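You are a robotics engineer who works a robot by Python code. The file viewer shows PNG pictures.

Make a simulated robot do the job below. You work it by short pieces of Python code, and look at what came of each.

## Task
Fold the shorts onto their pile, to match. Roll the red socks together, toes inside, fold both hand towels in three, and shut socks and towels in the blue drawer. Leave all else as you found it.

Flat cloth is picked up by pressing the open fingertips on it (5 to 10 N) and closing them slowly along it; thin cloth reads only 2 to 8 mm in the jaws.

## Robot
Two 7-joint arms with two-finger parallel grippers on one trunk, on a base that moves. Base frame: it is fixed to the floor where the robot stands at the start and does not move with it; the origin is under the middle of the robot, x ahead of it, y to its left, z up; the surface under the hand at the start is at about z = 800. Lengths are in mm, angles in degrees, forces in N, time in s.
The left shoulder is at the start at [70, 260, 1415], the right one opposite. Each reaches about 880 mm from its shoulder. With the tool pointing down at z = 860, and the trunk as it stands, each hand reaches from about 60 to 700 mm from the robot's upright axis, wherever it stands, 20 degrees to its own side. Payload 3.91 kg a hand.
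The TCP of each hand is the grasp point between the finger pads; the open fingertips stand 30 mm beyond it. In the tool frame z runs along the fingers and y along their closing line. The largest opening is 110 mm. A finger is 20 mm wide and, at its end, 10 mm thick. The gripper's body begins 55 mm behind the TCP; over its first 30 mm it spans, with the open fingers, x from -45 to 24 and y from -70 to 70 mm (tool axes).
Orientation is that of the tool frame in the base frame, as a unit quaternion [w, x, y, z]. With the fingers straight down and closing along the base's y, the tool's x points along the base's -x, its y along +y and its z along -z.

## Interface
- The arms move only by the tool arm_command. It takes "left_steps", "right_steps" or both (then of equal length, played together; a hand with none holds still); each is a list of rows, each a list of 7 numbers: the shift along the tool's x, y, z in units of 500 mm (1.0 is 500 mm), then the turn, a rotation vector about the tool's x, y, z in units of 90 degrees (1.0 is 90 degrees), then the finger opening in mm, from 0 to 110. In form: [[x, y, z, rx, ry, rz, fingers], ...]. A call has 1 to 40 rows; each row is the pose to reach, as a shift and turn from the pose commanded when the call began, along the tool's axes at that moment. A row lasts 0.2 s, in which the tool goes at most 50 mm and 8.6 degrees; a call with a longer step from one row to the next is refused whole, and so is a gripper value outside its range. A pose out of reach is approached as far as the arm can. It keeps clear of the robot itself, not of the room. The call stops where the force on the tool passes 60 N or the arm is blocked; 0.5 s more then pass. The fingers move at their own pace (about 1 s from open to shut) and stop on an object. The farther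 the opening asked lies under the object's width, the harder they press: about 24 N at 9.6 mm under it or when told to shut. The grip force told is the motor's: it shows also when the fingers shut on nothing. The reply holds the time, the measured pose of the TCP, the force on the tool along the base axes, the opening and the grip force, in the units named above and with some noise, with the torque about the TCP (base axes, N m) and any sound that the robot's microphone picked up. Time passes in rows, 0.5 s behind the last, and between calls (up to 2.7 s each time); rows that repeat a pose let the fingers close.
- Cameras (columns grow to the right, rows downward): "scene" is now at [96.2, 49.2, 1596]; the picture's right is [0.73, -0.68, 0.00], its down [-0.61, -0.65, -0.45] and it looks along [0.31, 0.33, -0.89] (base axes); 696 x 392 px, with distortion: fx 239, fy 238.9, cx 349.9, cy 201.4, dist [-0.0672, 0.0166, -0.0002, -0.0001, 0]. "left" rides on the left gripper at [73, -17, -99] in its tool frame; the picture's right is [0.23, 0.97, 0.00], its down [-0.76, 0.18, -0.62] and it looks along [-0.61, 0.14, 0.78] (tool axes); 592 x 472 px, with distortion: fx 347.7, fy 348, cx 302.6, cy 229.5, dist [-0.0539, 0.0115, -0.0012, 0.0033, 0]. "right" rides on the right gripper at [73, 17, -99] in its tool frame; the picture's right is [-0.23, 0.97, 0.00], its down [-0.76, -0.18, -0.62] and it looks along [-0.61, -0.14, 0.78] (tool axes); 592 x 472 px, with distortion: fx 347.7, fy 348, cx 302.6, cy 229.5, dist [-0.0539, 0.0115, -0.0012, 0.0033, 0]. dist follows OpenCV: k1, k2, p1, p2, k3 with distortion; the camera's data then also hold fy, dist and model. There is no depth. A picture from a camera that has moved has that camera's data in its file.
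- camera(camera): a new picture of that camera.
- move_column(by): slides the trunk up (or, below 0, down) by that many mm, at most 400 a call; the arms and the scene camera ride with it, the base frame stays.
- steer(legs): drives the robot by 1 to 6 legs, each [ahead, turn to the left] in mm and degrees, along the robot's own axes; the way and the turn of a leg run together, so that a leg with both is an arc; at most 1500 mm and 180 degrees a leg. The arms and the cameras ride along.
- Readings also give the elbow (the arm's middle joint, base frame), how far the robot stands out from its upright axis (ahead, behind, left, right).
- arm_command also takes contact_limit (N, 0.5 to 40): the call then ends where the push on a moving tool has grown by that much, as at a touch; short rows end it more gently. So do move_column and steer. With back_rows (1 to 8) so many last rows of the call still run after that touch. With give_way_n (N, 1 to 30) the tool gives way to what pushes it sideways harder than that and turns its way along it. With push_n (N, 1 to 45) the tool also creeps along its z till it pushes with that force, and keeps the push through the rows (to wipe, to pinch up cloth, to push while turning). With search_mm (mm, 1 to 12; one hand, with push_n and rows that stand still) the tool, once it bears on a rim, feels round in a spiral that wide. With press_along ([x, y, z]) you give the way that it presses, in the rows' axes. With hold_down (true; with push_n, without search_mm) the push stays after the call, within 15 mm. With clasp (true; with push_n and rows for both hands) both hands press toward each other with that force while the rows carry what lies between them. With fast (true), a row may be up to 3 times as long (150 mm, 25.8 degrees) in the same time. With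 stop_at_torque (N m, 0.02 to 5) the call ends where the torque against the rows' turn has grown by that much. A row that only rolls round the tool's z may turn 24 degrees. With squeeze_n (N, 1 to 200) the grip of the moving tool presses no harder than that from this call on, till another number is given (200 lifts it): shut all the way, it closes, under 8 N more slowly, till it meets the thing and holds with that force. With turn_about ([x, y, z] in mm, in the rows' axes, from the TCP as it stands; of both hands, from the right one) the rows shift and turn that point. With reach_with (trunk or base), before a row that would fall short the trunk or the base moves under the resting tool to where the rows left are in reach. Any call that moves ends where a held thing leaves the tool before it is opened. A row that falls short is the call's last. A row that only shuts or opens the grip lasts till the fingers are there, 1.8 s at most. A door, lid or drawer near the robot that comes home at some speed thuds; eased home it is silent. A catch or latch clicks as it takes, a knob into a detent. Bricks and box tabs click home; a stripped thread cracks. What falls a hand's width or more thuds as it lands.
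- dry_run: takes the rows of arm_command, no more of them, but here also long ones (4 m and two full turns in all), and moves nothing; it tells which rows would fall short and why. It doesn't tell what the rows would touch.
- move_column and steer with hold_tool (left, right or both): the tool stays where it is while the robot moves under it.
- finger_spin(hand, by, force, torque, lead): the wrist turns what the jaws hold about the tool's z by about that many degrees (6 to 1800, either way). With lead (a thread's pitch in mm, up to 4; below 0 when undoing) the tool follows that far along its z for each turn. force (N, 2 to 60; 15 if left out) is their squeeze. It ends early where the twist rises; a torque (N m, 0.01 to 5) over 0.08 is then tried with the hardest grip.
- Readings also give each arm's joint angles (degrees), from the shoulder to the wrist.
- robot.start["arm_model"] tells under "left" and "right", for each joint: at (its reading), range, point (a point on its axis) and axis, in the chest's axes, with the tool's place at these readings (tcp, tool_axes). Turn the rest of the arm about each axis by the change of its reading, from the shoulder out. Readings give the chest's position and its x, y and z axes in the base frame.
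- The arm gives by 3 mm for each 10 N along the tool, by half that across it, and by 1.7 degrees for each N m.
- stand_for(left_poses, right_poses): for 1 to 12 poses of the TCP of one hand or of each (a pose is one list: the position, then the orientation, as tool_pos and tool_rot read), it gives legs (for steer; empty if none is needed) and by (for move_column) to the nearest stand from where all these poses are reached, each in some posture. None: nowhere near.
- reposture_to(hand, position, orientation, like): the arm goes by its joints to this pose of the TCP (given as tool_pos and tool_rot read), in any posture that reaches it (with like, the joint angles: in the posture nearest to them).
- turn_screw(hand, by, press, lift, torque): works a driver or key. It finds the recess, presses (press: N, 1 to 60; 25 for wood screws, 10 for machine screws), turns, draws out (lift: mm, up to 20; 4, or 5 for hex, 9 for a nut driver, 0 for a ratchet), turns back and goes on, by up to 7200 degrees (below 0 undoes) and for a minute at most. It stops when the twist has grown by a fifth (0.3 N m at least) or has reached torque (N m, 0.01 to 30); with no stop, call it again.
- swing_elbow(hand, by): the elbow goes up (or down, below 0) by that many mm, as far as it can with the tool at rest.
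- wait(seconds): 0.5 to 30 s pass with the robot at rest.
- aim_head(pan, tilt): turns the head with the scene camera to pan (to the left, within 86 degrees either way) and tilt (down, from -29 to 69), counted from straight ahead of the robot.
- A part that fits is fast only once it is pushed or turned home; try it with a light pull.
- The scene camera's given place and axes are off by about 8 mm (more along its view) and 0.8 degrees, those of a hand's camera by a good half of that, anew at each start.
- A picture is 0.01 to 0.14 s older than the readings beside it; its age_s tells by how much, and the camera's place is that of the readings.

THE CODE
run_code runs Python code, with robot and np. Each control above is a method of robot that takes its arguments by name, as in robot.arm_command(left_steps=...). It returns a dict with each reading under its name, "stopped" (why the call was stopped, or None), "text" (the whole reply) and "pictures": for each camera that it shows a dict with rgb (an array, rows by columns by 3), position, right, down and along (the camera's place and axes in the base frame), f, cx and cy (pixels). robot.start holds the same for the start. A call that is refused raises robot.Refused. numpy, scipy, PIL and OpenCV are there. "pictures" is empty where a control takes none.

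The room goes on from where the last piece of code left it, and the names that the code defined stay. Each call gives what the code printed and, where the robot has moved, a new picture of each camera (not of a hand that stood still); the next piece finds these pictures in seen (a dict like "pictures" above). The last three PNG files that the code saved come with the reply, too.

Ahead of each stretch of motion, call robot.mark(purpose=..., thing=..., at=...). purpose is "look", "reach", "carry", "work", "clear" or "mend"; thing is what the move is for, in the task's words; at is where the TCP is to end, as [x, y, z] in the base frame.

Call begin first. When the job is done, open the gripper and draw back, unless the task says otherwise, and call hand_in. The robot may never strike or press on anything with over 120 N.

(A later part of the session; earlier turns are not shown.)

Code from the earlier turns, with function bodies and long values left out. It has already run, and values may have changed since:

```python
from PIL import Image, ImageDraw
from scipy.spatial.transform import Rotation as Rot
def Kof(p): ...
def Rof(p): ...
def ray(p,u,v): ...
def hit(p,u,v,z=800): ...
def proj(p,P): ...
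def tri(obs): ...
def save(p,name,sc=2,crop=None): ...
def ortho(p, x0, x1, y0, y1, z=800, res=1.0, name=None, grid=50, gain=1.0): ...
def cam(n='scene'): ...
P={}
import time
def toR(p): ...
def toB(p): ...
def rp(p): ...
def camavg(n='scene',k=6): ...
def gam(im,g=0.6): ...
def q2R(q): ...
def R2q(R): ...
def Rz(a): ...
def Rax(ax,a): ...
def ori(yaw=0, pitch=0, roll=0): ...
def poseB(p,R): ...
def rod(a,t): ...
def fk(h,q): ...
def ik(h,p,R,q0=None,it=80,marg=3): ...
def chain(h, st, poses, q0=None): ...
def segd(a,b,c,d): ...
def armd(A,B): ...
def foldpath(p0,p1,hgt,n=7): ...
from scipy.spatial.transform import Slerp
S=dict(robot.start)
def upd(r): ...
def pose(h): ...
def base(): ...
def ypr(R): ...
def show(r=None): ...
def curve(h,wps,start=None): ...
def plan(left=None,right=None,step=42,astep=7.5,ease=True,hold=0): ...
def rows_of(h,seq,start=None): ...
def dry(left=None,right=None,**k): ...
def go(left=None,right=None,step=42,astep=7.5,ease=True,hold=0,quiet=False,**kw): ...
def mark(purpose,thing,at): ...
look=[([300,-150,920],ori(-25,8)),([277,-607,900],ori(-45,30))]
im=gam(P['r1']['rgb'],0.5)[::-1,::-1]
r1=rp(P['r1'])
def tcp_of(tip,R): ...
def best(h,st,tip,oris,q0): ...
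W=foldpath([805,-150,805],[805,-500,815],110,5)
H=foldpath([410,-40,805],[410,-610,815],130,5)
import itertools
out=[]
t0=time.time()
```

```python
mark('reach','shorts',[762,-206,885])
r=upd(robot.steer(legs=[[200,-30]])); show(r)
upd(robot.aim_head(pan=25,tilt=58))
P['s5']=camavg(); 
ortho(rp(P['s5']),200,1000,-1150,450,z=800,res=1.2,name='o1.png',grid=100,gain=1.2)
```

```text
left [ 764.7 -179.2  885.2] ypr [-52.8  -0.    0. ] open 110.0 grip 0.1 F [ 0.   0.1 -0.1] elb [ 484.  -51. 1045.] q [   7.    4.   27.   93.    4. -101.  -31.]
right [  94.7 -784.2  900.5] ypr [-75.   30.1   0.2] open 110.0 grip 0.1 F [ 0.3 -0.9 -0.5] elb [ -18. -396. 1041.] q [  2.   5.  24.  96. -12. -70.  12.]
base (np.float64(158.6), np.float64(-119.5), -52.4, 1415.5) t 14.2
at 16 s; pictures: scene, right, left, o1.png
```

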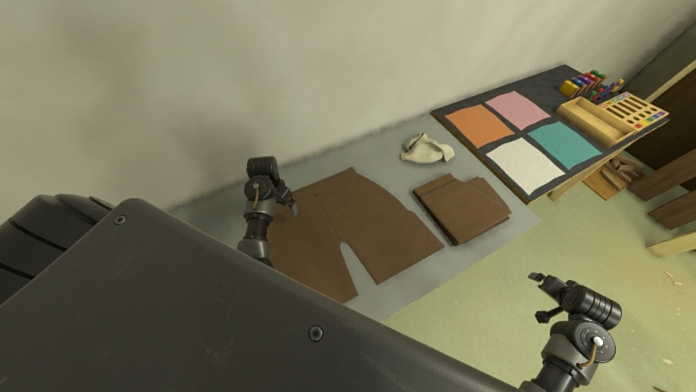

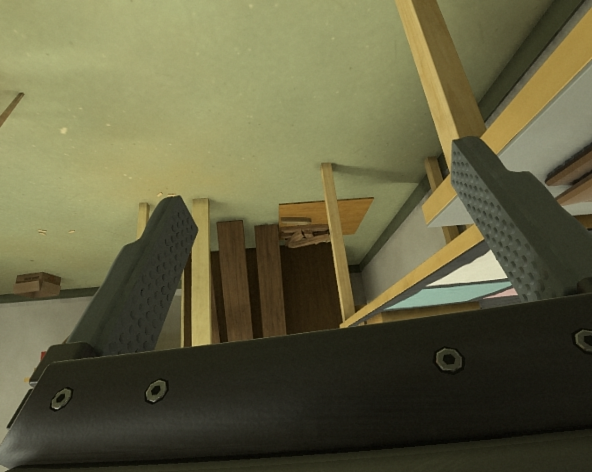

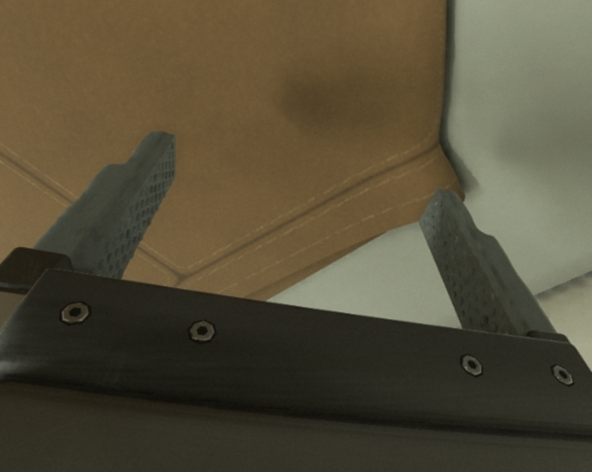

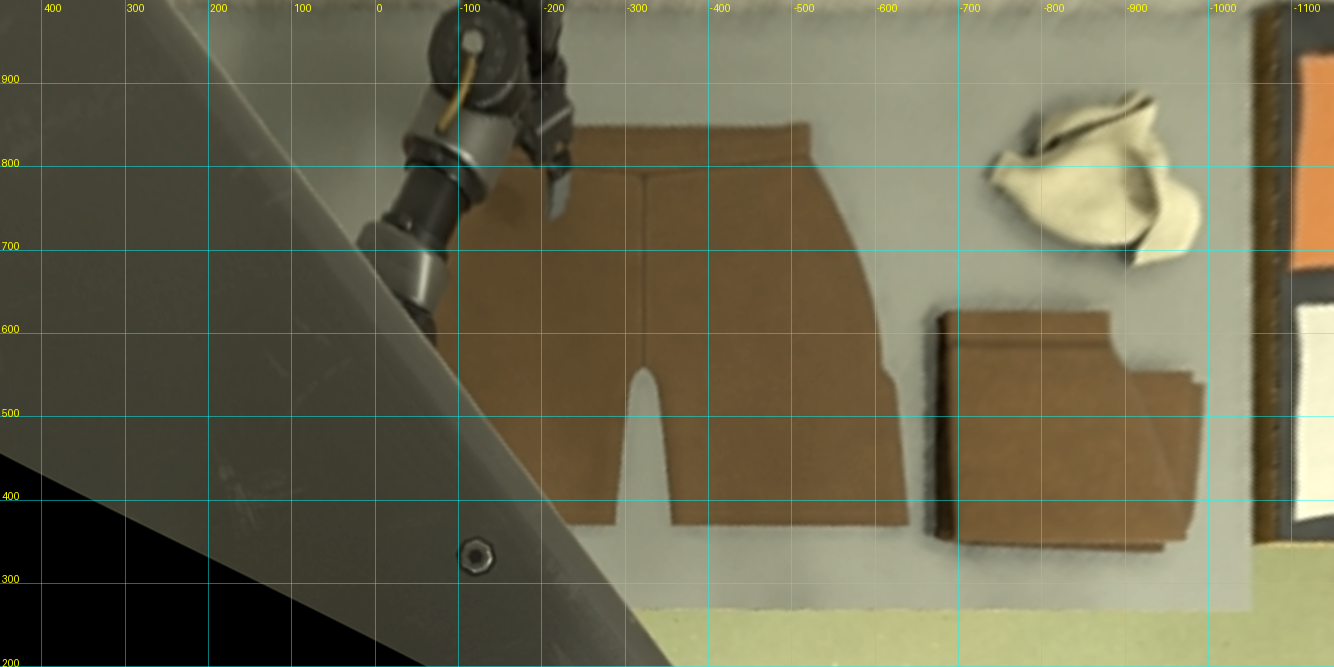

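```python
l=rp(seen['left'])
for nm,uv in dict(bandL=(441,143),corner=(465,192),ctr=(181,277),edge=(449,5),wtop=(380,233)).items(): print(nm,hit(l,*uv,800),hit(l,*uv,806))
RL0=ori(10,25); RL1=ori(-15,30); RR0=ori(5,25); RR1=ori(-5,25)
def T(tip,R,o=None): return (tcp_of(tip,R),R,o)
Lw=[T([790,-165,860],ori(-20,15),80),T([805,-160,835],RL0,50),T([805,-160,803],RL0,50)]
Rw=[T([330,-450,880],ori(-30,30),80),T([410,-45,835],RR0,50),T([410,-45,803],RR0,50)]
Wp=foldpath([805,-160,803],[805,-470,815],110,5)[1:]; Hp=foldpath([410,-45,803],[410,-580,815],140,5)[1:]
def slerp(R0,R1,t): return Slerp([0,1],Rot.from_matrix([R0,R1]))(t).as_matrix()
Lf=[T(p,slerp(RL0,RL1,t)) for p,t in zip(Wp,(.15,.5,.85,1))]; Rf=[T(p,slerp(RR0,RR1,t)) for p,t in zip(Hp,(.15,.5,.85,1))]
dry(left=Lw,right=Rw)
dry(left=Lw+Lf,right=Rw+Rf)
```

```text
bandL [ 821.3 -124.6  800. ] [ 817.6 -124.8  806. ]
corner [ 861.3 -127.6  800. ] [ 856.2 -127.7  806. ]
ctr [ 795.6 -326.3  800. ] [ 792.7 -319.9  806. ]
edge [761.7 -91.1 800. ] [759.9 -92.4 806. ]
wtop [ 855.4 -186.3  800. ] [ 850.6 -184.5  806. ]
dry 22 rows: right hand would fall short: row 18, 19, 20, 21, 22 (row 18: the arm would meet the robot's body; short by 10.0 mm and 1.0 degrees; no clear posture reaches the last pose from here; it does with the base -300.0 mm ahead and 0.0 to the left and the trunk moved by -300.0; it does with the tool turned by [27.0, -10.0, 9.0] degrees about the base axes; with reach_with the robot looks for a place from which the rows are in reach)
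dry 37 rows: right hand would fall short: row 18, 19, 20, 21, 22, 23, 24, 32, 33, 34, 35, 36, 37 (row 18: the arm would meet the robot's body; short by 21.0 mm and 2.0 degrees; another posture of the arm reaches the last pose; with reach_with the robot looks for a place from which the rows are in reach)
at 16 s; pictures: scene
```

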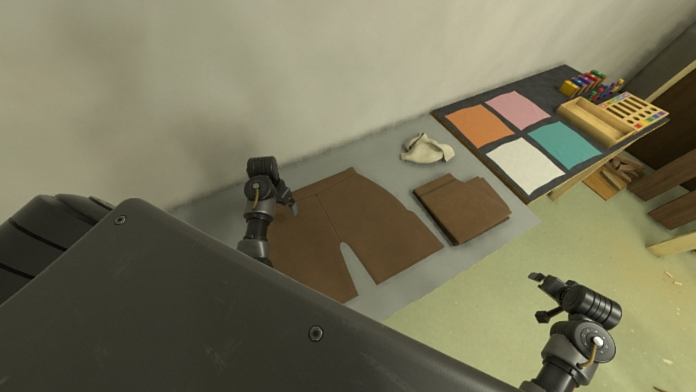

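```python
def asif(wps,st):
    b=base(); Rd=Rz(b[2]-st[2]); 
    return [(Rd@(np.array(w[0])-np.array([st[0],st[1],st[3]]))+np.array([b[0],b[1],b[3]]),Rd@w[1],w[2] if len(w)>2 else None) for w in wps]
def dq(left=None,right=None,st=None,**k):
    if st is not None:
        left=asif(left,st) if left else None; right=asif(right,st) if right else None
    pl=plan(left,right,**k); n=len(next(iter(pl.values())))
    idx=np.unique(np.linspace(0,n-1,min(n,40)).round().astype(int))
    t=robot.dry_run(**{h+'_steps':rows_of(h,[s[i] for i in idx]) for h,s in pl.items()})['text']
    import re
    t=re.sub(r'; (no clear|another|with reach|it does)[^)]*\)',')',t)
    return ('OK' if t.startswith('every') else t.replace('would fall short','')[:260])+' /%d'%len(idx)
t0=time.time()
for y in(-50,-25,0,25):
    for pt in(0,15,30):
        R=ori(y,pt)
        print(y,pt,dq(right=[T([380,-450,880],ori(-40,15),80),T([410,-45,835],R,50),T([410,-45,803],R,50)]))
print(time.time()-t0)
```

```text
-50 0 right hand : row 17, 18, 19, 20, 21, 22, 23 (row 17: the arm would meet the robot's body; short by 13.0 mm and 0.0 degrees) /23
-50 15 right hand : row 18, 19, 20, 21, 22, 23 (row 18: the arm would meet the robot's body; short by 41.0 mm and 1.0 degrees) /23
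-50 30 right hand : row 18, 19, 20, 21, 22, 23 (row 18: the arm would meet the robot's body; short by 44.0 mm and 1.0 degrees) /23
-25 0 right hand : row 17, 18, 19, 20, 21, 22, 23 (row 17: the arm would meet the robot's body; short by 9.0 mm and 0.0 degrees) /23
-25 15 right hand : row 18, 19, 20, 21, 22, 23 (row 18: the arm would meet the robot's body; short by 20.0 mm and 1.0 degrees) /23
-25 30 right hand : row 18, 19, 20, 21, 22, 23 (row 18: the arm would meet the robot's body; short by 15.0 mm and 1.0 degrees) /23
0 0 right hand : row 17, 18, 19, 20, 21, 22, 23 (row 17: the arm would meet the robot's body; short by 14.0 mm and 1.0 degrees) /23
0 15 right hand : row 18, 19, 20, 21, 22, 23 (row 18: the arm would meet the robot's body; short by 8.0 mm and 1.0 degrees) /23
0 30 right hand : row 19, 20, 21, 22, 23 (row 19: the arm would meet the robot's body; short by 28.0 mm and 3.0 degrees) /23
25 0 right hand : row 18, 19, 20, 21, 22, 23, 24 (row 18: the arm would meet the robot's body; short by 43.0 mm and 6.0 degrees) /24
25 15 right hand : row 19, 20, 21, 22, 23, 24 (row 19: the arm would meet the robot's body; short by 20.0 mm and 3.0 degrees) /24
25 30 right hand : row 20, 21, 22, 23, 24 (row 20: the arm would meet the robot's body; short by 8.0 mm and 1.0 degrees; the last pose is in reach with the trunk moved by -750.0 mm) /24
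3.5363481044769287
at 16 s; pictures: scene
```

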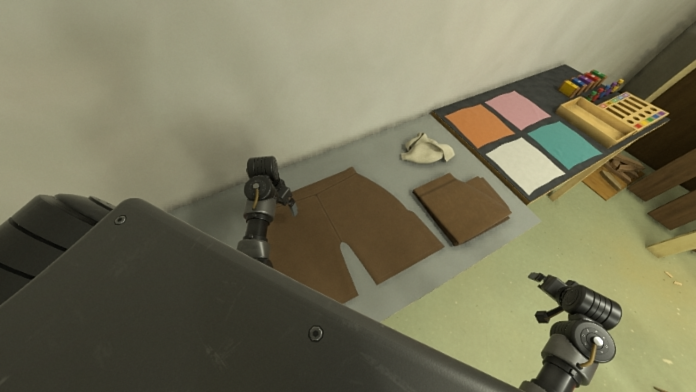

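```python
b=base()
def stand(back,turn,cz):
    return (b[0]-back*np.cos(np.radians(b[2])),b[1]-back*np.sin(np.radians(b[2])),b[2]+turn,cz)
for back,turn,cz in itertools.product((0,80,160),(0,15,30),(1415,1330)):
    st=stand(back,turn,cz)
    res=[]
    for (y,pt) in((0,20),(25,35)):
        R=ori(y,pt)
        res.append(dq(left=[T([790,-165,860],ori(-20,15),80),T([805,-160,835],ori(10,30),50),T([805,-160,803],ori(10,30),50)],right=[T([400,-400,880],ori(-30,15),80),T([410,-45,835],R,50),T([410,-45,803],R,50)],st=st))
    print(np.round(st),*res,sep='\n   ')
```

```text
[ 159. -120.  -52. 1415.]
   right hand : row 19, 20, 21, 22, 23 (row 19: the arm would meet the robot's body; short by 36.0 mm and 3.0 degrees) /23
   right hand : row 21, 22, 23, 24 (row 21: the arm would meet the robot's body; short by 10.0 mm and 2.0 degrees; the last pose is in reach with the trunk moved by -750.0 mm) /24
[ 159. -120.  -52. 1330.]
   left hand : row 4, 5, 6, 7, 8, 9, 10, 11, 12, 13, 14, 15, 16, 17, 18, 19, 20, 21 (row 4: the arm would meet the robot's body; short by 10.0 mm and 3.0 degrees)
right hand : row 18, 19, 20, 21, 22, 23 (row 18: the arm would meet the robot's body; short by 36.0  /23
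   left hand : row 4, 5, 6, 7, 8, 9, 10, 11, 12, 13, 14, 15, 16, 17, 18, 19, 20, 21, 22 (row 4: the arm would meet the robot's body; short by 10.0 mm and 3.0 degrees)
right hand : row 20, 21, 22, 23, 24 (row 20: the arm would meet the robot's body; short by 15.0  /24
[ 159. -120.  -37. 1415.]
   right hand : row 18, 19, 20, 21 (row 18: the arm would meet the robot's body; short by 25.0 mm and 2.0 degrees) /21
   OK /21
[ 159. -120.  -37. 1330.]
   left hand : row 3, 4, 5, 6, 7, 8, 9, 10, 11, 12, 13, 14, 15, 16, 17, 18, 19 (row 3: the arm would meet the robot's body; short by 19.0 mm and 2.0 degrees)
right hand : row 17, 18, 19, 20, 21 (row 17: the arm would meet the robot's body; short by 10.0 mm and 1. /21
   left hand : row 3, 4, 5, 6, 7, 8, 9, 10, 11, 12, 13, 14, 15, 16, 17, 18, 19 (row 3: the arm would meet the robot's body; short by 19.0 mm and 2.0 degrees)
right hand : row 20 (row 20: the arm would meet the robot's body; short by 22.0 mm and 6.0 degrees) /22
[ 159. -120.  -22. 1415.]
   right hand : row 18, 19, 20 (row 18: the arm would meet the robot's body; short by 15.0 mm and 2.0 degrees) /20
   OK /20
[ 159. -120.  -22. 1330.]
   left hand : row 3, 4, 5, 6, 7, 8, 9, 10, 11, 12, 13, 14, 15, 16, 17 (row 3: the arm would meet the robot's body; short by 19.0 mm and 1.0 degrees)
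right hand : row 18, 19, 20 (row 18: the arm would meet the robot's body; short by 34.0 mm and 4.0 degrees; the l /20
   left hand : row 3, 4, 5, 6, 7, 8, 9, 10, 11, 12, 13, 14, 15, 16, 17 (row 3: the arm would meet the robot's body; short by 20.0 mm and 1.0 degrees) /21
[ 110.  -56.  -52. 1415.]
   right hand : row 18, 19, 20, 21, 22, 23 (row 18: the arm would meet the robot's body; short by 19.0 mm and 1.0 degrees) /23
   right hand : row 21, 22, 23 (row 21: the arm would meet the robot's body; short by 13.0 mm and 3.0 degrees; the last pose is in reach with the trunk moved by -750.0 mm) /23
[ 110.  -56.  -52. 1330.]
   left hand : row 5, 6, 7, 8, 9, 10, 11, 12, 13, 14, 15, 16, 17, 18, 19, 20 (row 5: the arm would meet the robot's body; short by 12.0 mm and 3.0 degrees)
right hand : row 17, 18, 19, 20, 21, 22, 23 (row 17: the arm would meet the robot's body; short by 10.0 mm  /23
   left hand : row 5, 6, 7, 8, 9, 10, 11, 12, 13, 14, 15, 16, 17, 18, 19 (row 5: the arm would meet the robot's body; short by 10.0 mm and 2.0 degrees)
right hand : row 20, 21, 22, 23, 24 (row 20: the arm would meet the robot's body; short by 8.0 mm and 1.0 degre /24
[ 110.  -56.  -37. 1415.]
   right hand : row 18, 19, 20 (row 18: the arm would meet the robot's body; short by 34.0 mm and 4.0 degrees; the last pose is in reach with the trunk moved by -700.0 mm) /20
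   OK /20
[ 110.  -56.  -37. 1330.]
   left hand : row 4, 5, 6, 7, 8, 9 (row 4: the arm would meet the robot's body; short by 22.0 mm and 2.0 degrees)
right hand : row 17, 18, 19, 20 (row 17: the arm would meet the robot's body; short by 19.0 mm and 2.0 degrees; the last pose is in reach with the t /20
   left hand : row 4, 5, 6, 7, 8, 9, 10, 11, 12 (row 4: the arm would meet the robot's body; short by 31.0 mm and 2.0 degrees) /21
[ 110.  -56.  -22. 1415.]
   OK /21
   OK /22
[ 110.  -56.  -22. 1330.]
   left hand : row 4, 5, 6, 7, 8, 9, 10 (row 4: the arm would meet the robot's body; short by 9.0 mm and 0.0 degrees) /21
   left hand : row 4, 5, 6, 7, 8, 9 (row 4: the arm would meet the robot's body; short by 9.0 mm and 0.0 degrees) /22
[  61.    7.  -52. 1415.]
   right hand : row 19, 20, 21, 22, 23 (row 19: the arm would meet the robot's body; short by 10.0 mm and 1.0 degrees) /23
   right hand : row 23 (row 23: the arm would meet the robot's body; short by 19.0 mm and 0.0 degrees; the last pose is in reach with the trunk moved by -50.0 mm) /23
[  61.    7.  -52. 1330.]
   right hand : row 14, 15, 16, 17, 18, 19, 20, 21, 22, 23 (row 14: the arm would meet the robot's body; short by 41.0 mm and 4.0 degrees) /23
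   right hand : row 14, 15, 16, 17, 18, 19, 20, 21, 22, 23, 24 (row 14: the arm would meet the robot's body; short by 37.0 mm and 7.0 degrees) /24
[  61.    7.  -37. 1415.]
   right hand : row 19, 20 (row 19: the arm would meet the robot's body; short by 4.0 mm and 1.0 degrees; the last pose is in reach with the trunk moved by -600.0 mm) /20
   OK /20
[  61.    7.  -37. 1330.]
   right hand : row 17, 18, 19, 20 (row 17: the arm would meet the robot's body; short by 10.0 mm and 1.0 degrees; the last pose is in reach with the trunk moved by -550.0 mm) /20
   OK /20
[  61.    7.  -22. 1415.]
   left hand : row 11, 12, 13, 14, 15, 16, 17, 18, 19, 20, 21, 22 (row 11: the arm is stretched; short by 30.0 mm and 2.0 degrees; the last pose is in reach with the trunk moved by -250.0 mm) /22
   left hand : row 11, 12, 13, 14, 15, 16, 17, 18, 19, 20, 21, 22, 23 (row 11: the arm is stretched; short by 24.0 mm and 1.0 degrees; the last pose is in reach with the trunk moved by -250.0 mm) /23
[  61.    7.  -22. 1330.]
   left hand : row 23 (row 23: the arm is stretched; short by 21.0 mm and 0.0 degrees; the last pose is in reach with the trunk moved by -50.0 mm) /23
   left hand : row 23 (row 23: the arm is stretched; short by 21.0 mm and 0.0 degrees; the last pose is in reach with the trunk moved by -50.0 mm) /23
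at 16 s; pictures: scene
```

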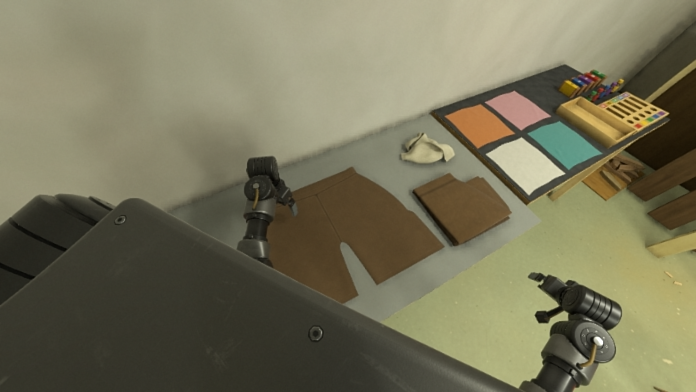

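```python
def foldplan(RL0,RL1,RR0,RR1,w0=(805,-160),w1=(805,-470),h0=(412,-45),h1=(412,-580),hw=100,hh=130):
    Lw=[T([790,-165,850],slerp(pose('left')[1],RL0,.6),80),T([*w0,803],RL0,50)]
    Rw=[T([400,-400,880],ori(-20,20),80),T([*h0,810],RR0,50)]
    Wp=foldpath([*w0,803],[*w1,815],hw,5)[1:]; Hp=foldpath([*h0,803],[*h1,815],hh,5)[1:]
    Lf=[T(p,slerp(RL0,RL1,t)) for p,t in zip(Wp,(.15,.5,.85,1))]; Rf=[T(p,slerp(RR0,RR1,t)) for p,t in zip(Hp,(.15,.5,.85,1))]
    return Lw+Lf,Rw+Rf
for back,turn,cz in itertools.product((0,-40),(8,12,16),(1415,1380)):
    st=stand(back,turn,cz); print(np.round(st))
    for a in ((ori(0,30),ori(-30,38),ori(25,35),ori(-20,25)),(ori(-10,30),ori(-20,38),ori(35,38),ori(-25,25))):
        L_,R_=foldplan(*a)
        print('   ',dq(left=L_,right=R_,st=st))
```

```text
[ 159. -120.  -44. 1415.]
    right hand : row 33 (row 33: the arm would meet the robot's body; short by 39.0 mm and 3.0 degrees) /36
    OK /36
[ 159. -120.  -44. 1380.]
    right hand : row 34, 35, 36 (row 34: the arm would meet the robot's body; short by 23.0 mm and 1.0 degrees) /36
    OK /36
[ 159. -120.  -40. 1415.]
    right hand : row 32 (row 32: the arm would meet the robot's body; short by 31.0 mm and 3.0 degrees) /35
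    OK /36
[ 159. -120.  -40. 1380.]
    right hand : row 33, 34, 35 (row 33: the arm would meet the robot's body; short by 14.0 mm and 1.0 degrees) /35
    OK /36
[ 159. -120.  -36. 1415.]
    left hand : row 35 (row 35: the arm is stretched; short by 7.0 mm and 0.0 degrees; the last pose is in reach with the trunk moved by -100.0 mm)
right hand : row 32, 33, 34, 35 (row 32: the arm would meet the robot's body; short by 35.0 mm and 3.0 degrees) /35
    left hand : row 34, 35 (row 34: the arm is stretched; short by 6.0 mm and 0.0 degrees; the last pose is in reach with the trunk moved by -150.0 mm) /35
[ 159. -120.  -36. 1380.]
    right hand : row 33, 34, 35 (row 33: the arm would meet the robot's body; short by 10.0 mm and 1.0 degrees) /35
    OK /35
[ 183. -151.  -44. 1415.]
    right hand : row 20, 21, 33 (row 20: the arm would meet the robot's body; short by 34.0 mm and 7.0 degrees) /36
    OK /37
[ 183. -151.  -44. 1380.]
    right hand : row 19, 20, 21, 24 (row 19: the arm would meet the robot's body; short by 10.0 mm and 1.0 degrees) /36
    right hand : row 36 (row 36: the arm would meet the robot's body; short by 31.0 mm and 2.0 degrees) /37
[ 183. -151.  -40. 1415.]
    right hand : row 20, 33 (row 20: the arm would meet the robot's body; short by 25.0 mm and 6.0 degrees) /36
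    right hand : row 34 (row 34: the arm would meet the robot's body; short by 8.0 mm and 1.0 degrees) /36
[ 183. -151.  -40. 1380.]
    right hand : row 19, 20, 23, 24, 25, 26, 27, 28, 29, 30, 31, 32, 33, 34 (row 19: the arm would meet the robot's body; short by 10.0 mm and 1.0 degrees) /36
    right hand : row 35 (row 35: the arm would meet the robot's body; short by 40.0 mm and 3.0 degrees) /36
[ 183. -151.  -36. 1415.]
    right hand : row 19, 32 (row 19: the arm would meet the robot's body; short by 12.0 mm and 2.0 degrees) /35
    right hand : row 33 (row 33: the arm would meet the robot's body; short by 9.0 mm and 1.0 degrees) /36
[ 183. -151.  -36. 1380.]
    right hand : row 19, 22, 23, 24, 25, 26, 27, 28, 29, 30, 31, 32, 34, 35 (row 19: the arm would meet the robot's body; short by 35.0 mm and 7.0 degrees) /35
    right hand : row 35 (row 35: the arm would meet the robot's body; short by 41.0 mm and 3.0 degrees) /36
at 16 s; pictures: scene
```

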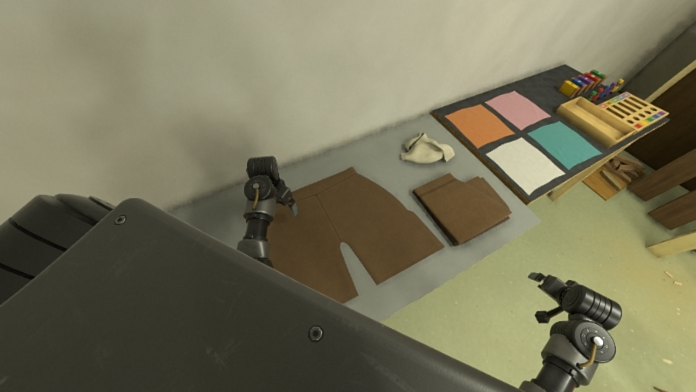

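```python
mark('reach','shorts',[805,-160,860])
r=upd(robot.steer(legs=[[0,10]])); show(r)
for y0 in(10,0,-10):
    L_,R_=foldplan(ori(y0,30),ori(-20,38),ori(35,38),ori(-25,25),w0=(815,-158),h0=(405,-42))
    print(y0,dq(left=L_,right=R_))
```

```text
left [766.4 -72.3 884.4] ypr [-42.8  -0.    0. ] open 110.0 grip 0.0 F [0.  0.  0.1] elb [ 466.    5. 1045.] q [   7.    4.   27.   93.    4. -101.  -31.]
right [ 211.2 -784.1  900.5] ypr [-65.   30.1   0.1] open 110.0 grip 0.1 F [ 0.6 -0.9 -0.3] elb [  32. -422. 1041.] q [  2.   5.  24.  96. -12. -70.  12.]
base (np.float64(157.0), np.float64(-117.7), -43.0, 1415.5) t 17.1
10 OK /36
0 OK /36
-10 OK /36
at 17 s; pictures: scene, right, left
```

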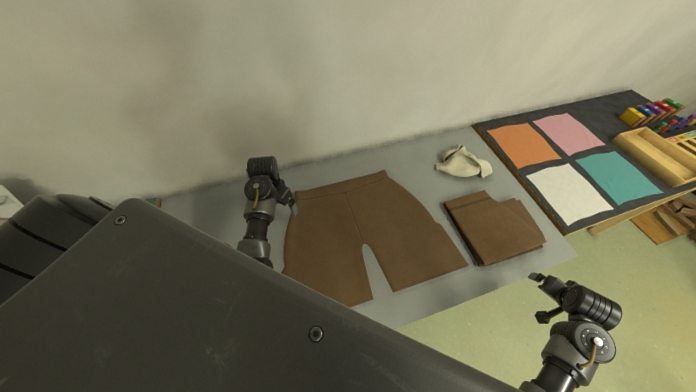

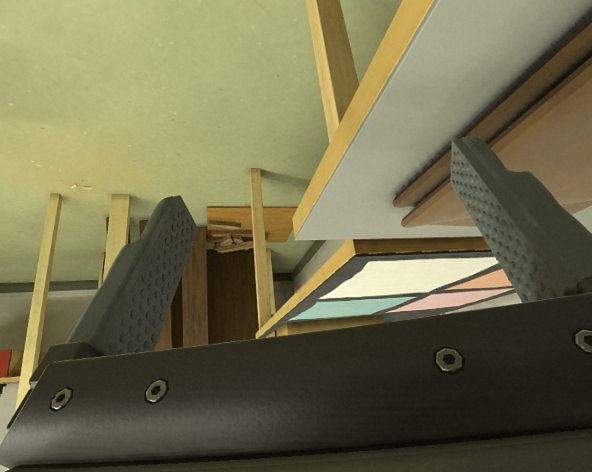

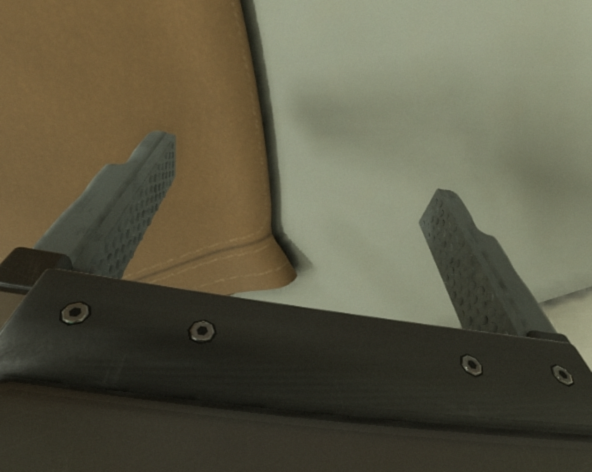

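```python
RL0,RL1,RR0,RR1=ori(10,30),ori(-20,38),ori(35,38),ori(-25,25)
Lw=[T([800,-130,850],slerp(pose('left')[1],RL0,.6),80),T([822,-160,828],RL0,50)]
Rw=[T([400,-400,880],ori(-20,20),80),T([413,-40,830],RR0,50)]
mark('reach','shorts',Lw[-1][0])
r=go(left=Lw,right=Rw)
def hv(h,name,span=150,z=803,res=0.4,pic=None,ctr=None,gain=1.2):
    p=rp(pic or cam(h)); t,R=pose(h); c=t+30*R[:,2] if ctr is None else ctr
    ortho(p,c[0]-span,c[0]+span,c[1]-span,c[1]+span,z=z,res=res,name=name,grid=20,gain=gain)
    I=Image.open(name);D=ImageDraw.Draw(I); o=S[h+'_opening']/2
    for sg in(-1,1):
        pts=[t+R@np.array([x,sg*y,30]) for x,y in((-10,o),(10,o),(10,o+10),(-10,o+10),(-10,o))]
        D.line([((c[1]+span-q[1])/res,(c[0]+span-q[0])/res) for q in pts],fill=(255,0,255),width=2)
    I.save(name)
hv('left','c1.png',120); hv('right','c2.png',120)
```

```text
left [ 807.1 -162.9  854.2] ypr [ 9.9 29.8 -0. ] open 49.1 grip 0.1 F [-0.  -0.3 -0.1] elb [ 487.    6. 1050.] q [  9.  10. -10.  81.  44. -68.  19.]
right [397.5 -50.4 854.1] ypr [35.1 38.  -0.3] open 49.1 grip 0.1 F [-1.   0.2 -0.7] elb [ 126. -371. 1048.] q [  13.   -4. -101.   86.    6.  -53.   23.]
base (np.float64(157.0), np.float64(-117.7), -43.0, 1415.2) t 21.8
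left joints allow a turn about the tool's z of: [360.0, -80.0]
right joints allow a turn about the tool's z of: [80.0, -30.0]
at 22 s; pictures: scene, right, left, c1.png, c2.png
```

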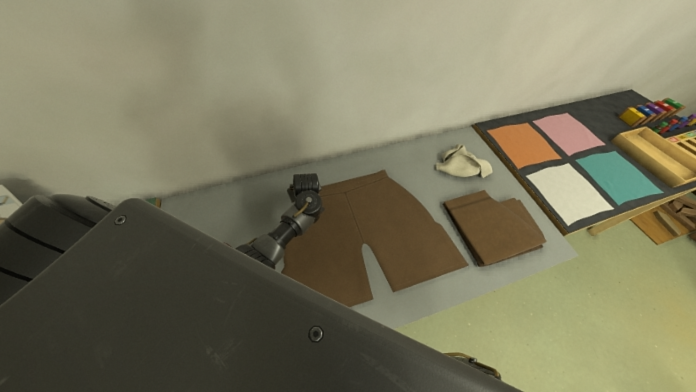

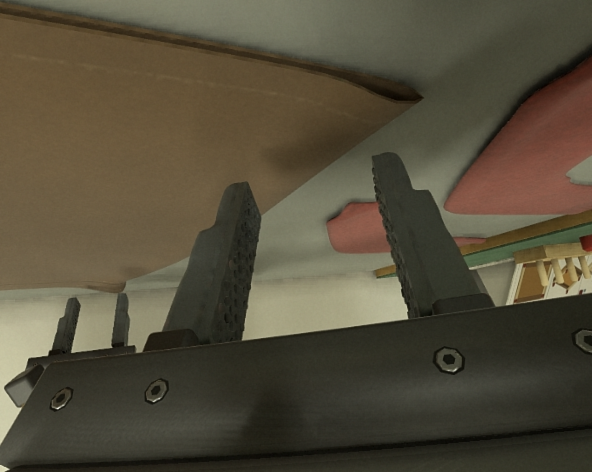

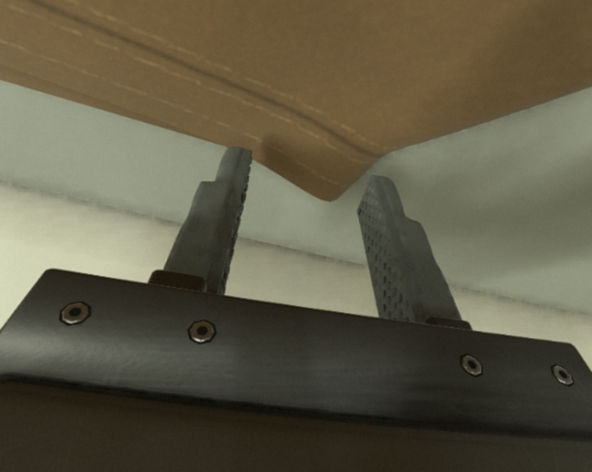

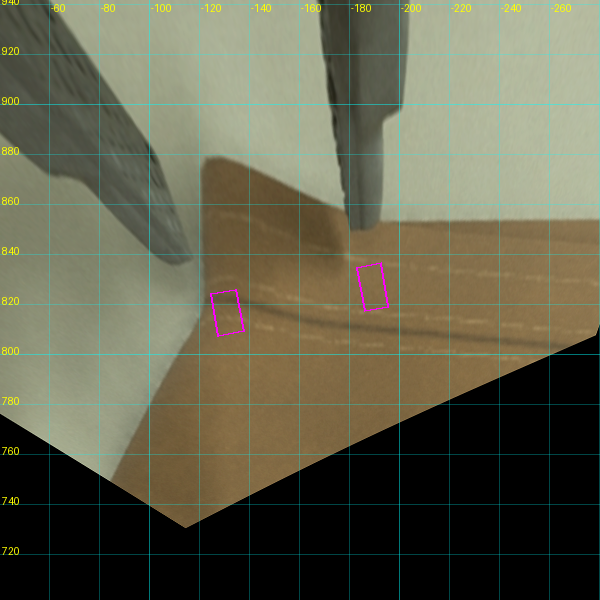

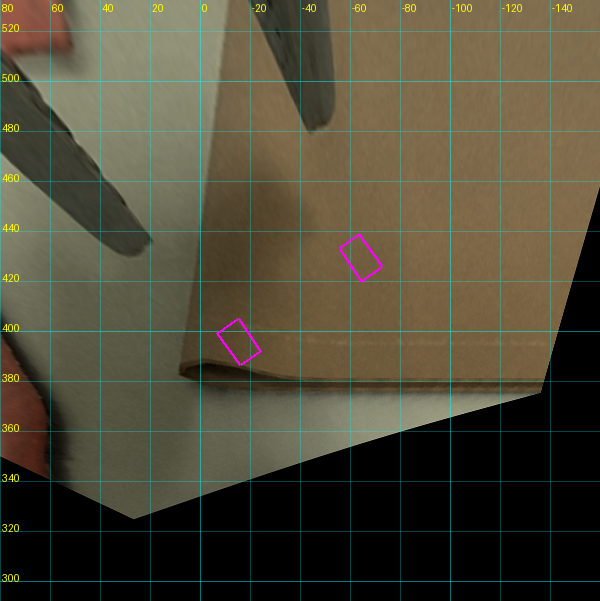

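```python
def tip(h):
    p,R=pose(h); return p+30*R[:,2]
def rel(h,d,R=None,o=None):
    p,R0=pose(h); return (p+np.array(d,float),R0 if R is None else R,o)
def pinch(hs,o0,push=7,stepo=5,pre=4,post=3,**kw):
    ops=[o0]*pre+list(np.arange(o0-stepo,0,-stepo))+[0]*post
    al=np.mean([pose(h)[1].T@np.array([0,0,-1.]) for h in hs],0); al/=np.linalg.norm(al)
    r=upd(robot.arm_command(**{h+'_steps':[[0,0,0,0,0,0,float(o)] for o in ops] for h in hs},push_n=push,press_along=[float(x) for x in al],**kw))
    for h in hs: S[h+'_cmd_open']=0
    show(r); print([tip(h) for h in hs]); return r
mark('reach','shorts',pose('left')[0]+[0,0,-22])
r=go(left=[rel('left',[0,0,-28])],right=[rel('right',[0,0,-29])],step=8,ease=False,contact_limit=3)
print(tip('left'),tip('right'))
mark('work','shorts',pose('left')[0])
r=pinch(['left','right'],50)
```

```text
STOPPED: stopped in row 4 (left hand): the force on the tool changed by as much as was asked; the commanded pose now lies on the row's line, as far along as the tool got
left [ 807.3 -163.   834.3] ypr [ 9.9 29.9 -0.1] open 49.1 grip 0.0 F [ 0.1 -0.4  1.5] elb [ 480.   -2. 1049.] q [  9.   8.  -7.  77.  40. -63.  21.]
right [397.5 -50.4 832.8] ypr [34.9 38.  -0.2] open 49.1 grip 0.1 F [-1.   0.4  0.8] elb [ 125. -365. 1048.] q [  12.   -4. -102.   81.    6.  -49.   22.]
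base (np.float64(157.0), np.float64(-117.7), -43.0, 1415.0) t 23.5
left joints allow a turn about the tool's z of: [360.0, -70.0]
right joints allow a turn about the tool's z of: [70.0, -20.0]
stopped in row 4 (left hand): the force on the tool changed by as much as was asked; the commanded pose now lies on the row's line, as far along as the tool got
[ 822.  -160.5  808.3] [412.7 -40.  809.2]
left [ 805.5 -164.   833.9] ypr [ 9.9 30.1 -0.2] open 8.0 grip 24.4 F [-0.7 -0.7  7.1] elb [ 479.   -2. 1049.] q [  9.   8.  -7.  77.  40. -63.  21.]
right [397.5 -50.4 832.1] ypr [35.1 38.3  0.1] open 6.4 grip 3.7 F [0.2 0.5 7. ] elb [ 124. -365. 1048.] q [  12.   -4. -101.   81.    6.  -48.   22.]
base (np.float64(157.0), np.float64(-117.7), -43.0, 1415.2) t 33.7
left_mean force: [-0.55, -0.77, 6.84]
right_mean force: [-0.06, 0.11, 6.8]
left joints allow a turn about the tool's z of: [360.0, -70.0]
right joints allow a turn about the tool's z of: [70.0, -20.0]
[array([ 820.3, -161.5,  807.9]), array([412.7, -39.7, 808.6])]
at 34 s; pictures: scene, right, left
```

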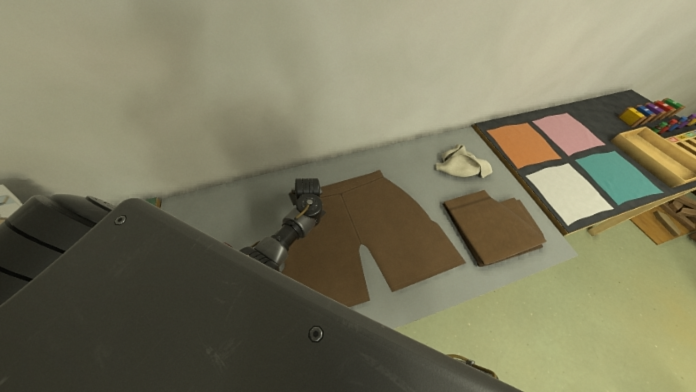

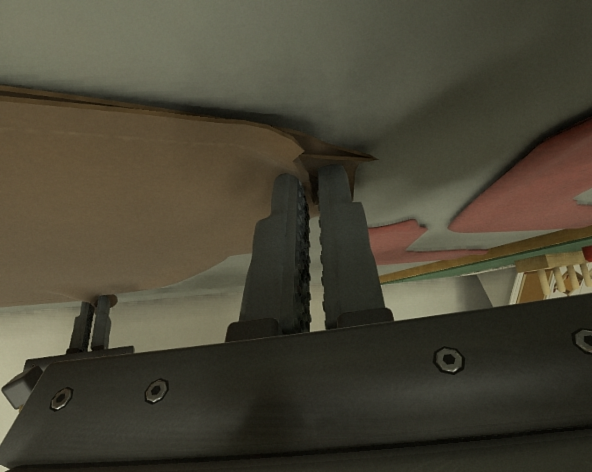

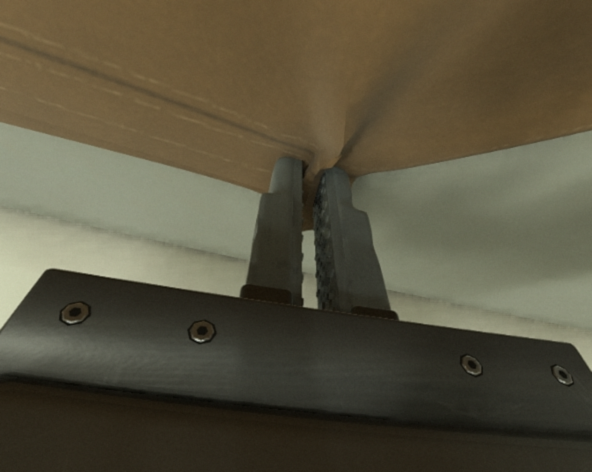

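```python
r=robot.camera(camera='right'); print(r['text'][:900])
P['s6']=camavg()
ortho(rp(P['s6']),300,950,-750,50,z=803,res=0.8,name='o1.png',grid=50,gain=1.3)
save(gam(r['pictures']['right']['rgb']),'c1.png',5,(200,90,440,270))
```

```text
taken
at 34 s; pictures: o1.png, c1.png
```

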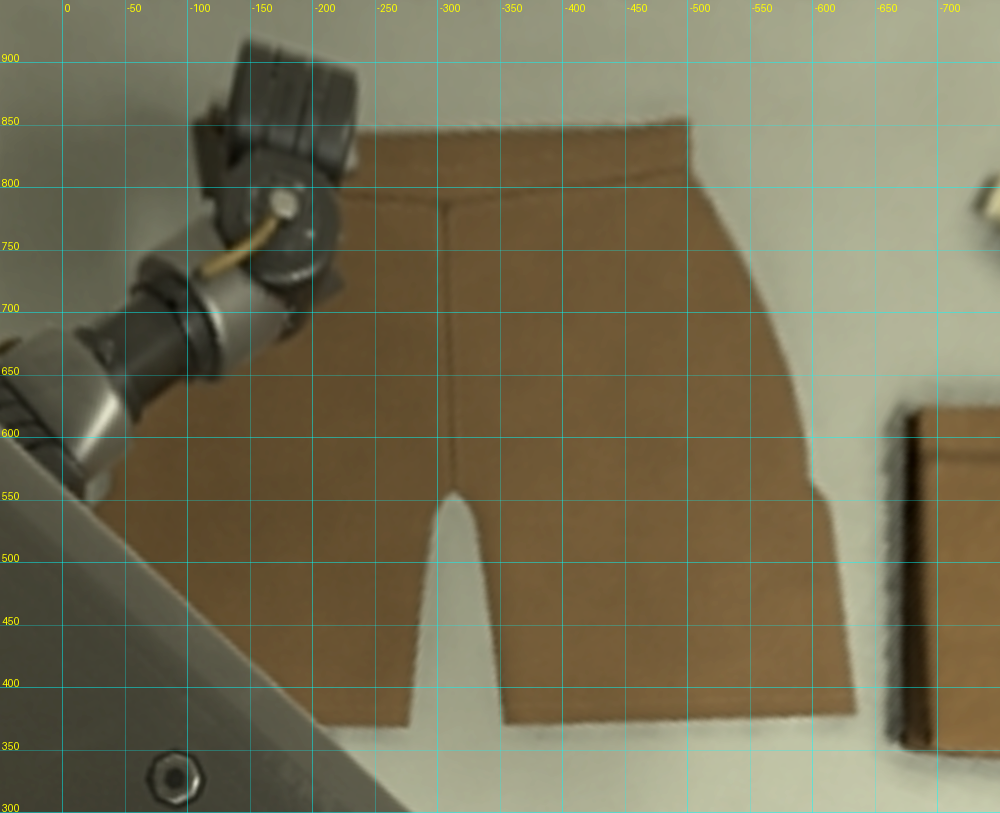

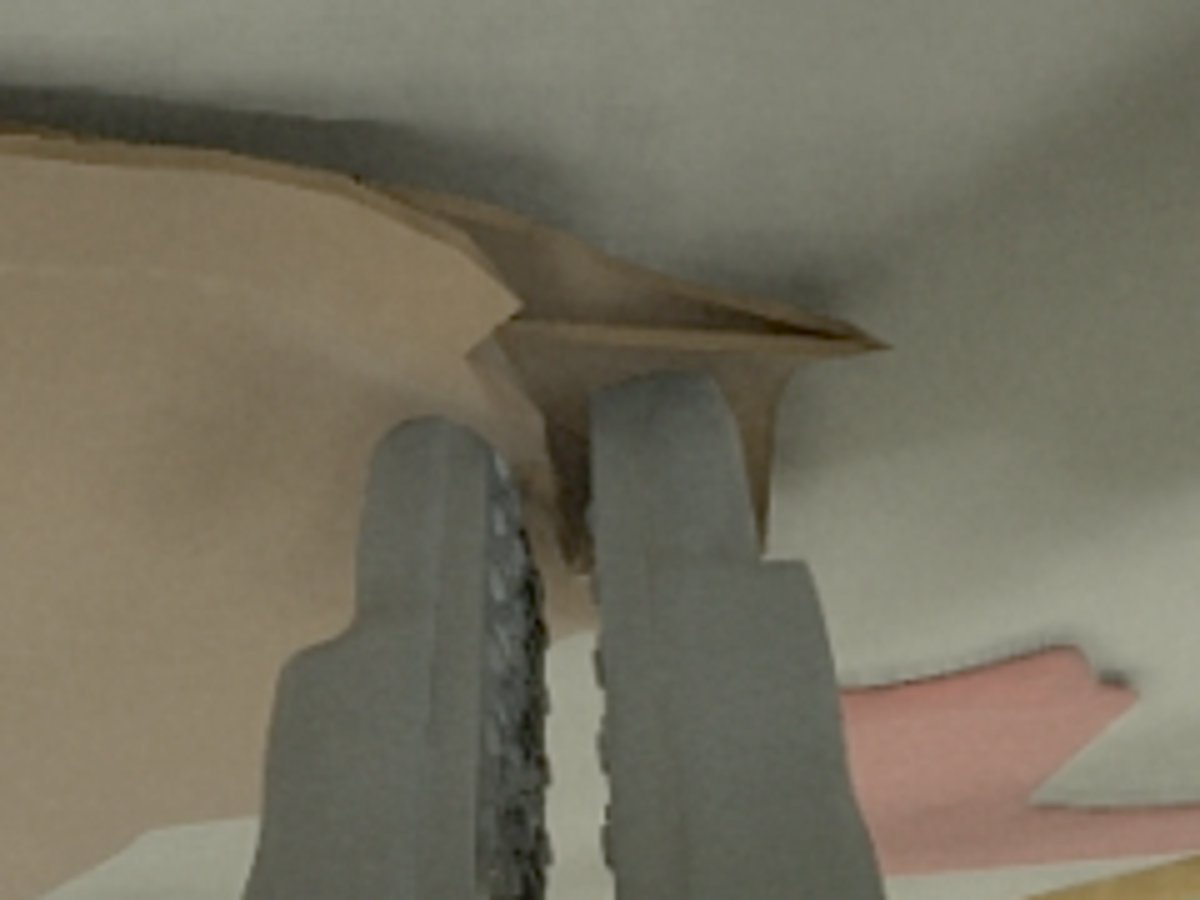

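```python
w0=tip('left');h0=tip('right')
Wp=foldpath(w0,[824,-435,820],108,9); Hp=foldpath(h0,[424,-568,822],215,9)
ts=(1-np.cos(np.linspace(0,np.pi,9)))/2
Lf=[T(p,slerp(RL0,RL1,t),0) for p,t in zip(Wp,ts)]; Rf=[T(p,slerp(RR0,RR1,t),0) for p,t in zip(Hp,ts)]
print([round(np.linalg.norm(a-b)) for a,b in zip(Wp,Hp)])
print(dq(left=Lf[1:],right=Rf[1:],step=32))
for hh in(180,150):
    Hp2=foldpath(h0,[424,-568,822],hh,9); print(hh,dq(left=Lf[1:],right=[T(p,slerp(RR0,RR1,t),0) for p,t in zip(Hp2,ts)][1:],step=32))
```

```text
[425, 424, 422, 420, 418, 418, 420, 421, 422]
OK /25
180 OK /23
150 OK /22
at 34 s; pictures: scene
```

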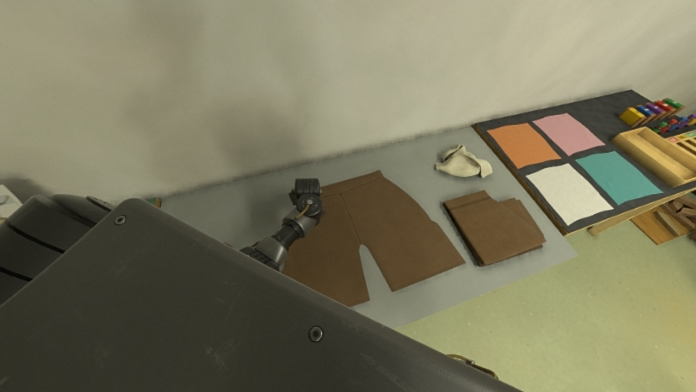

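```python
mark('work','shorts',Lf[-1][0])
r=go(left=Lf[1:6],right=Rf[1:6],step=32)
P['s7']=cam(); save(P['s7'],'c1.png',4,(220,130,560,340))
```

```text
left [ 806.6 -347.4  936.8] ypr [-10.2  35.2  -0.4] open 5.0 grip 23.7 F [-2.6 -0.1  0.3] elb [ 529.  -87. 1082.] q [ 24.   5. -26.  75.  45. -69.  12.]
right [ 406.5 -404.2 1039.5] ypr [-7.2 29.1  1.5] open 2.4 grip 23.4 F [ 2.   0.6 -1.5] elb [  56. -416. 1041.] q [   6.    7.  -48.  129.   22. -100.   -7.]
base (np.float64(157.0), np.float64(-117.7), -43.0, 1415.2) t 37.4
left joints allow a turn about the tool's z of: [360.0, -70.0]
right joints allow a turn about the tool's z of: [180.0, -170.0]
at 38 s; pictures: scene, right, left, c1.png
```

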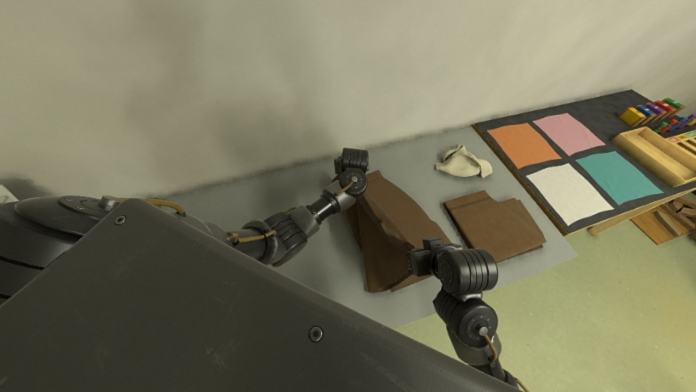

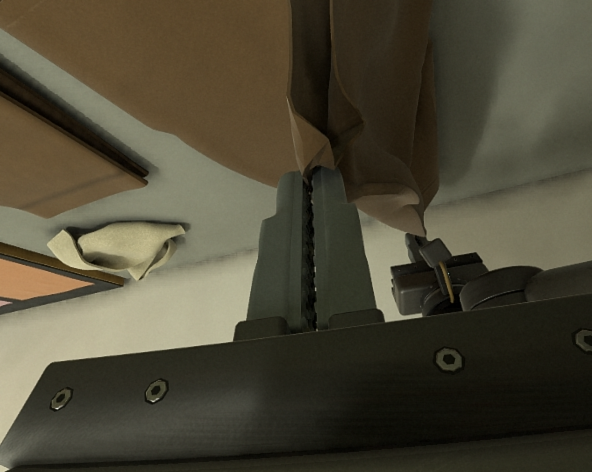

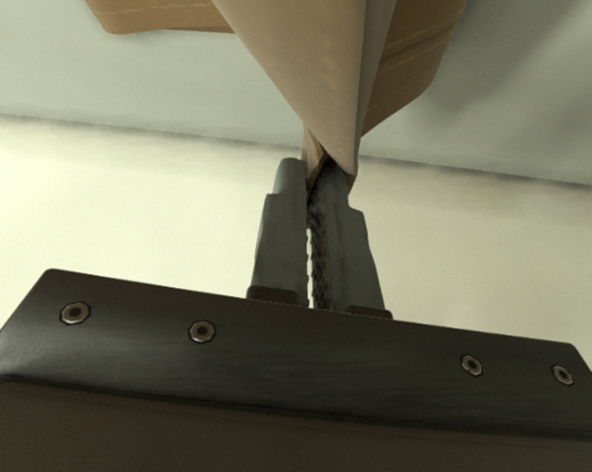

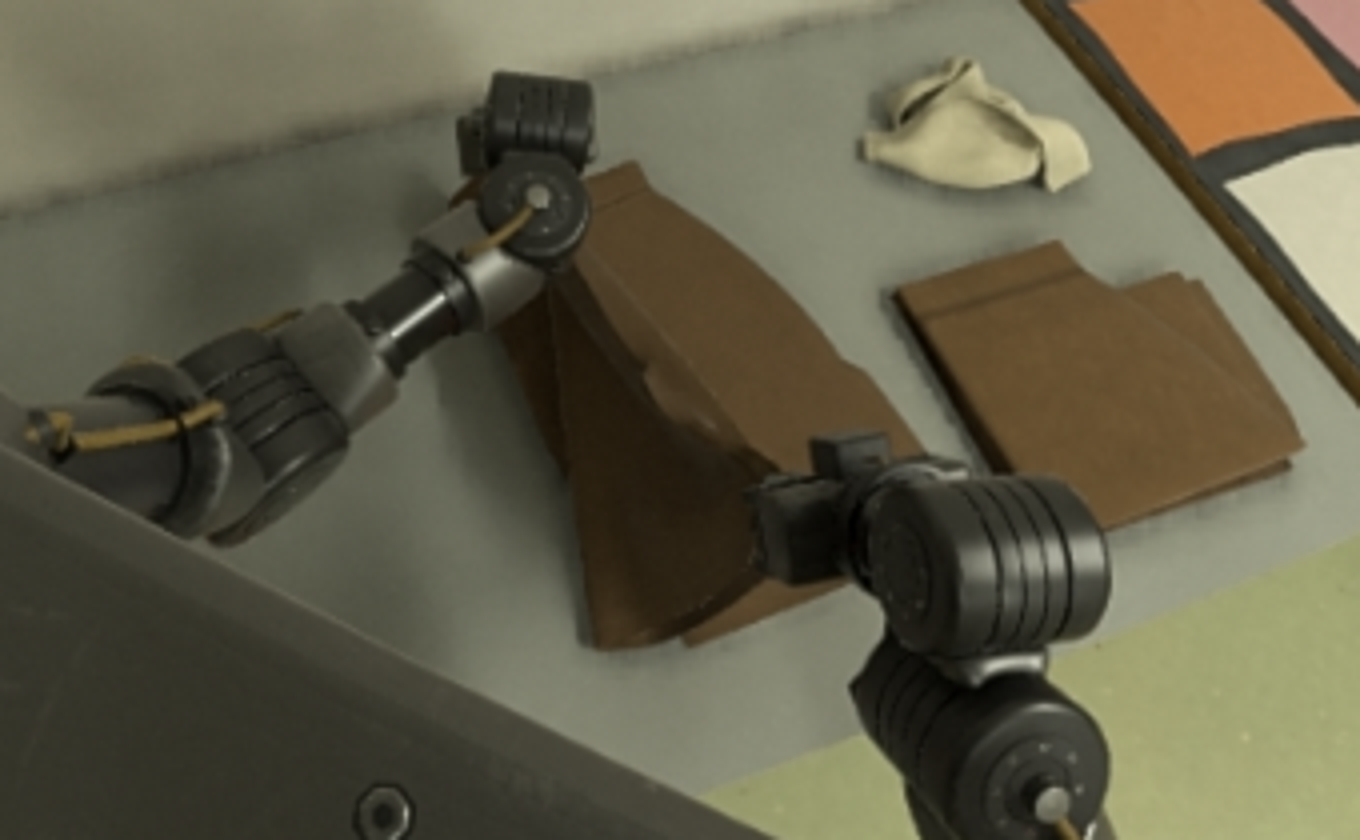

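```python
Lf[-1]=T([824,-435,824],RL1,0); Rf[-1]=T([424,-568,826],RR1,0)
print(dq(left=Lf[6:],right=Rf[6:],step=30))
r=go(left=Lf[6:],right=Rf[6:],step=30)
P['s7']=camavg(k=4); save(gam(P['s7']['rgb'],.7),'c1.png',5,(280,140,540,330))
ortho(rp(P['s7']),300,950,-750,-150,z=808,res=0.8,name='o1.png',grid=50,gain=1.4)
```

```text
OK /10
left [ 805.1 -429.4  847.1] ypr [-19.8  37.9  -0.5] open 5.0 grip 24.3 F [-5.6 -2.1  1.1] elb [ 524. -166. 1117.] q [ 33.  -5. -19.  38.  24. -40.  23.]
right [ 412.  -562.6  854.4] ypr [-24.6  25.    0. ] open 2.5 grip 24.2 F [ 5.5  1.4 -0.2] elb [  91. -343. 1041.] q [  0.  -8.  -7.  92.   6. -69. -18.]
base (np.float64(157.0), np.float64(-117.7), -43.0, 1415.2) t 41.3
left joints allow a turn about the tool's z of: [340.0, -80.0]
right joints allow a turn about the tool's z of: [0.0, -310.0]
at 42 s; pictures: scene, right, left, c1.png, o1.png
```

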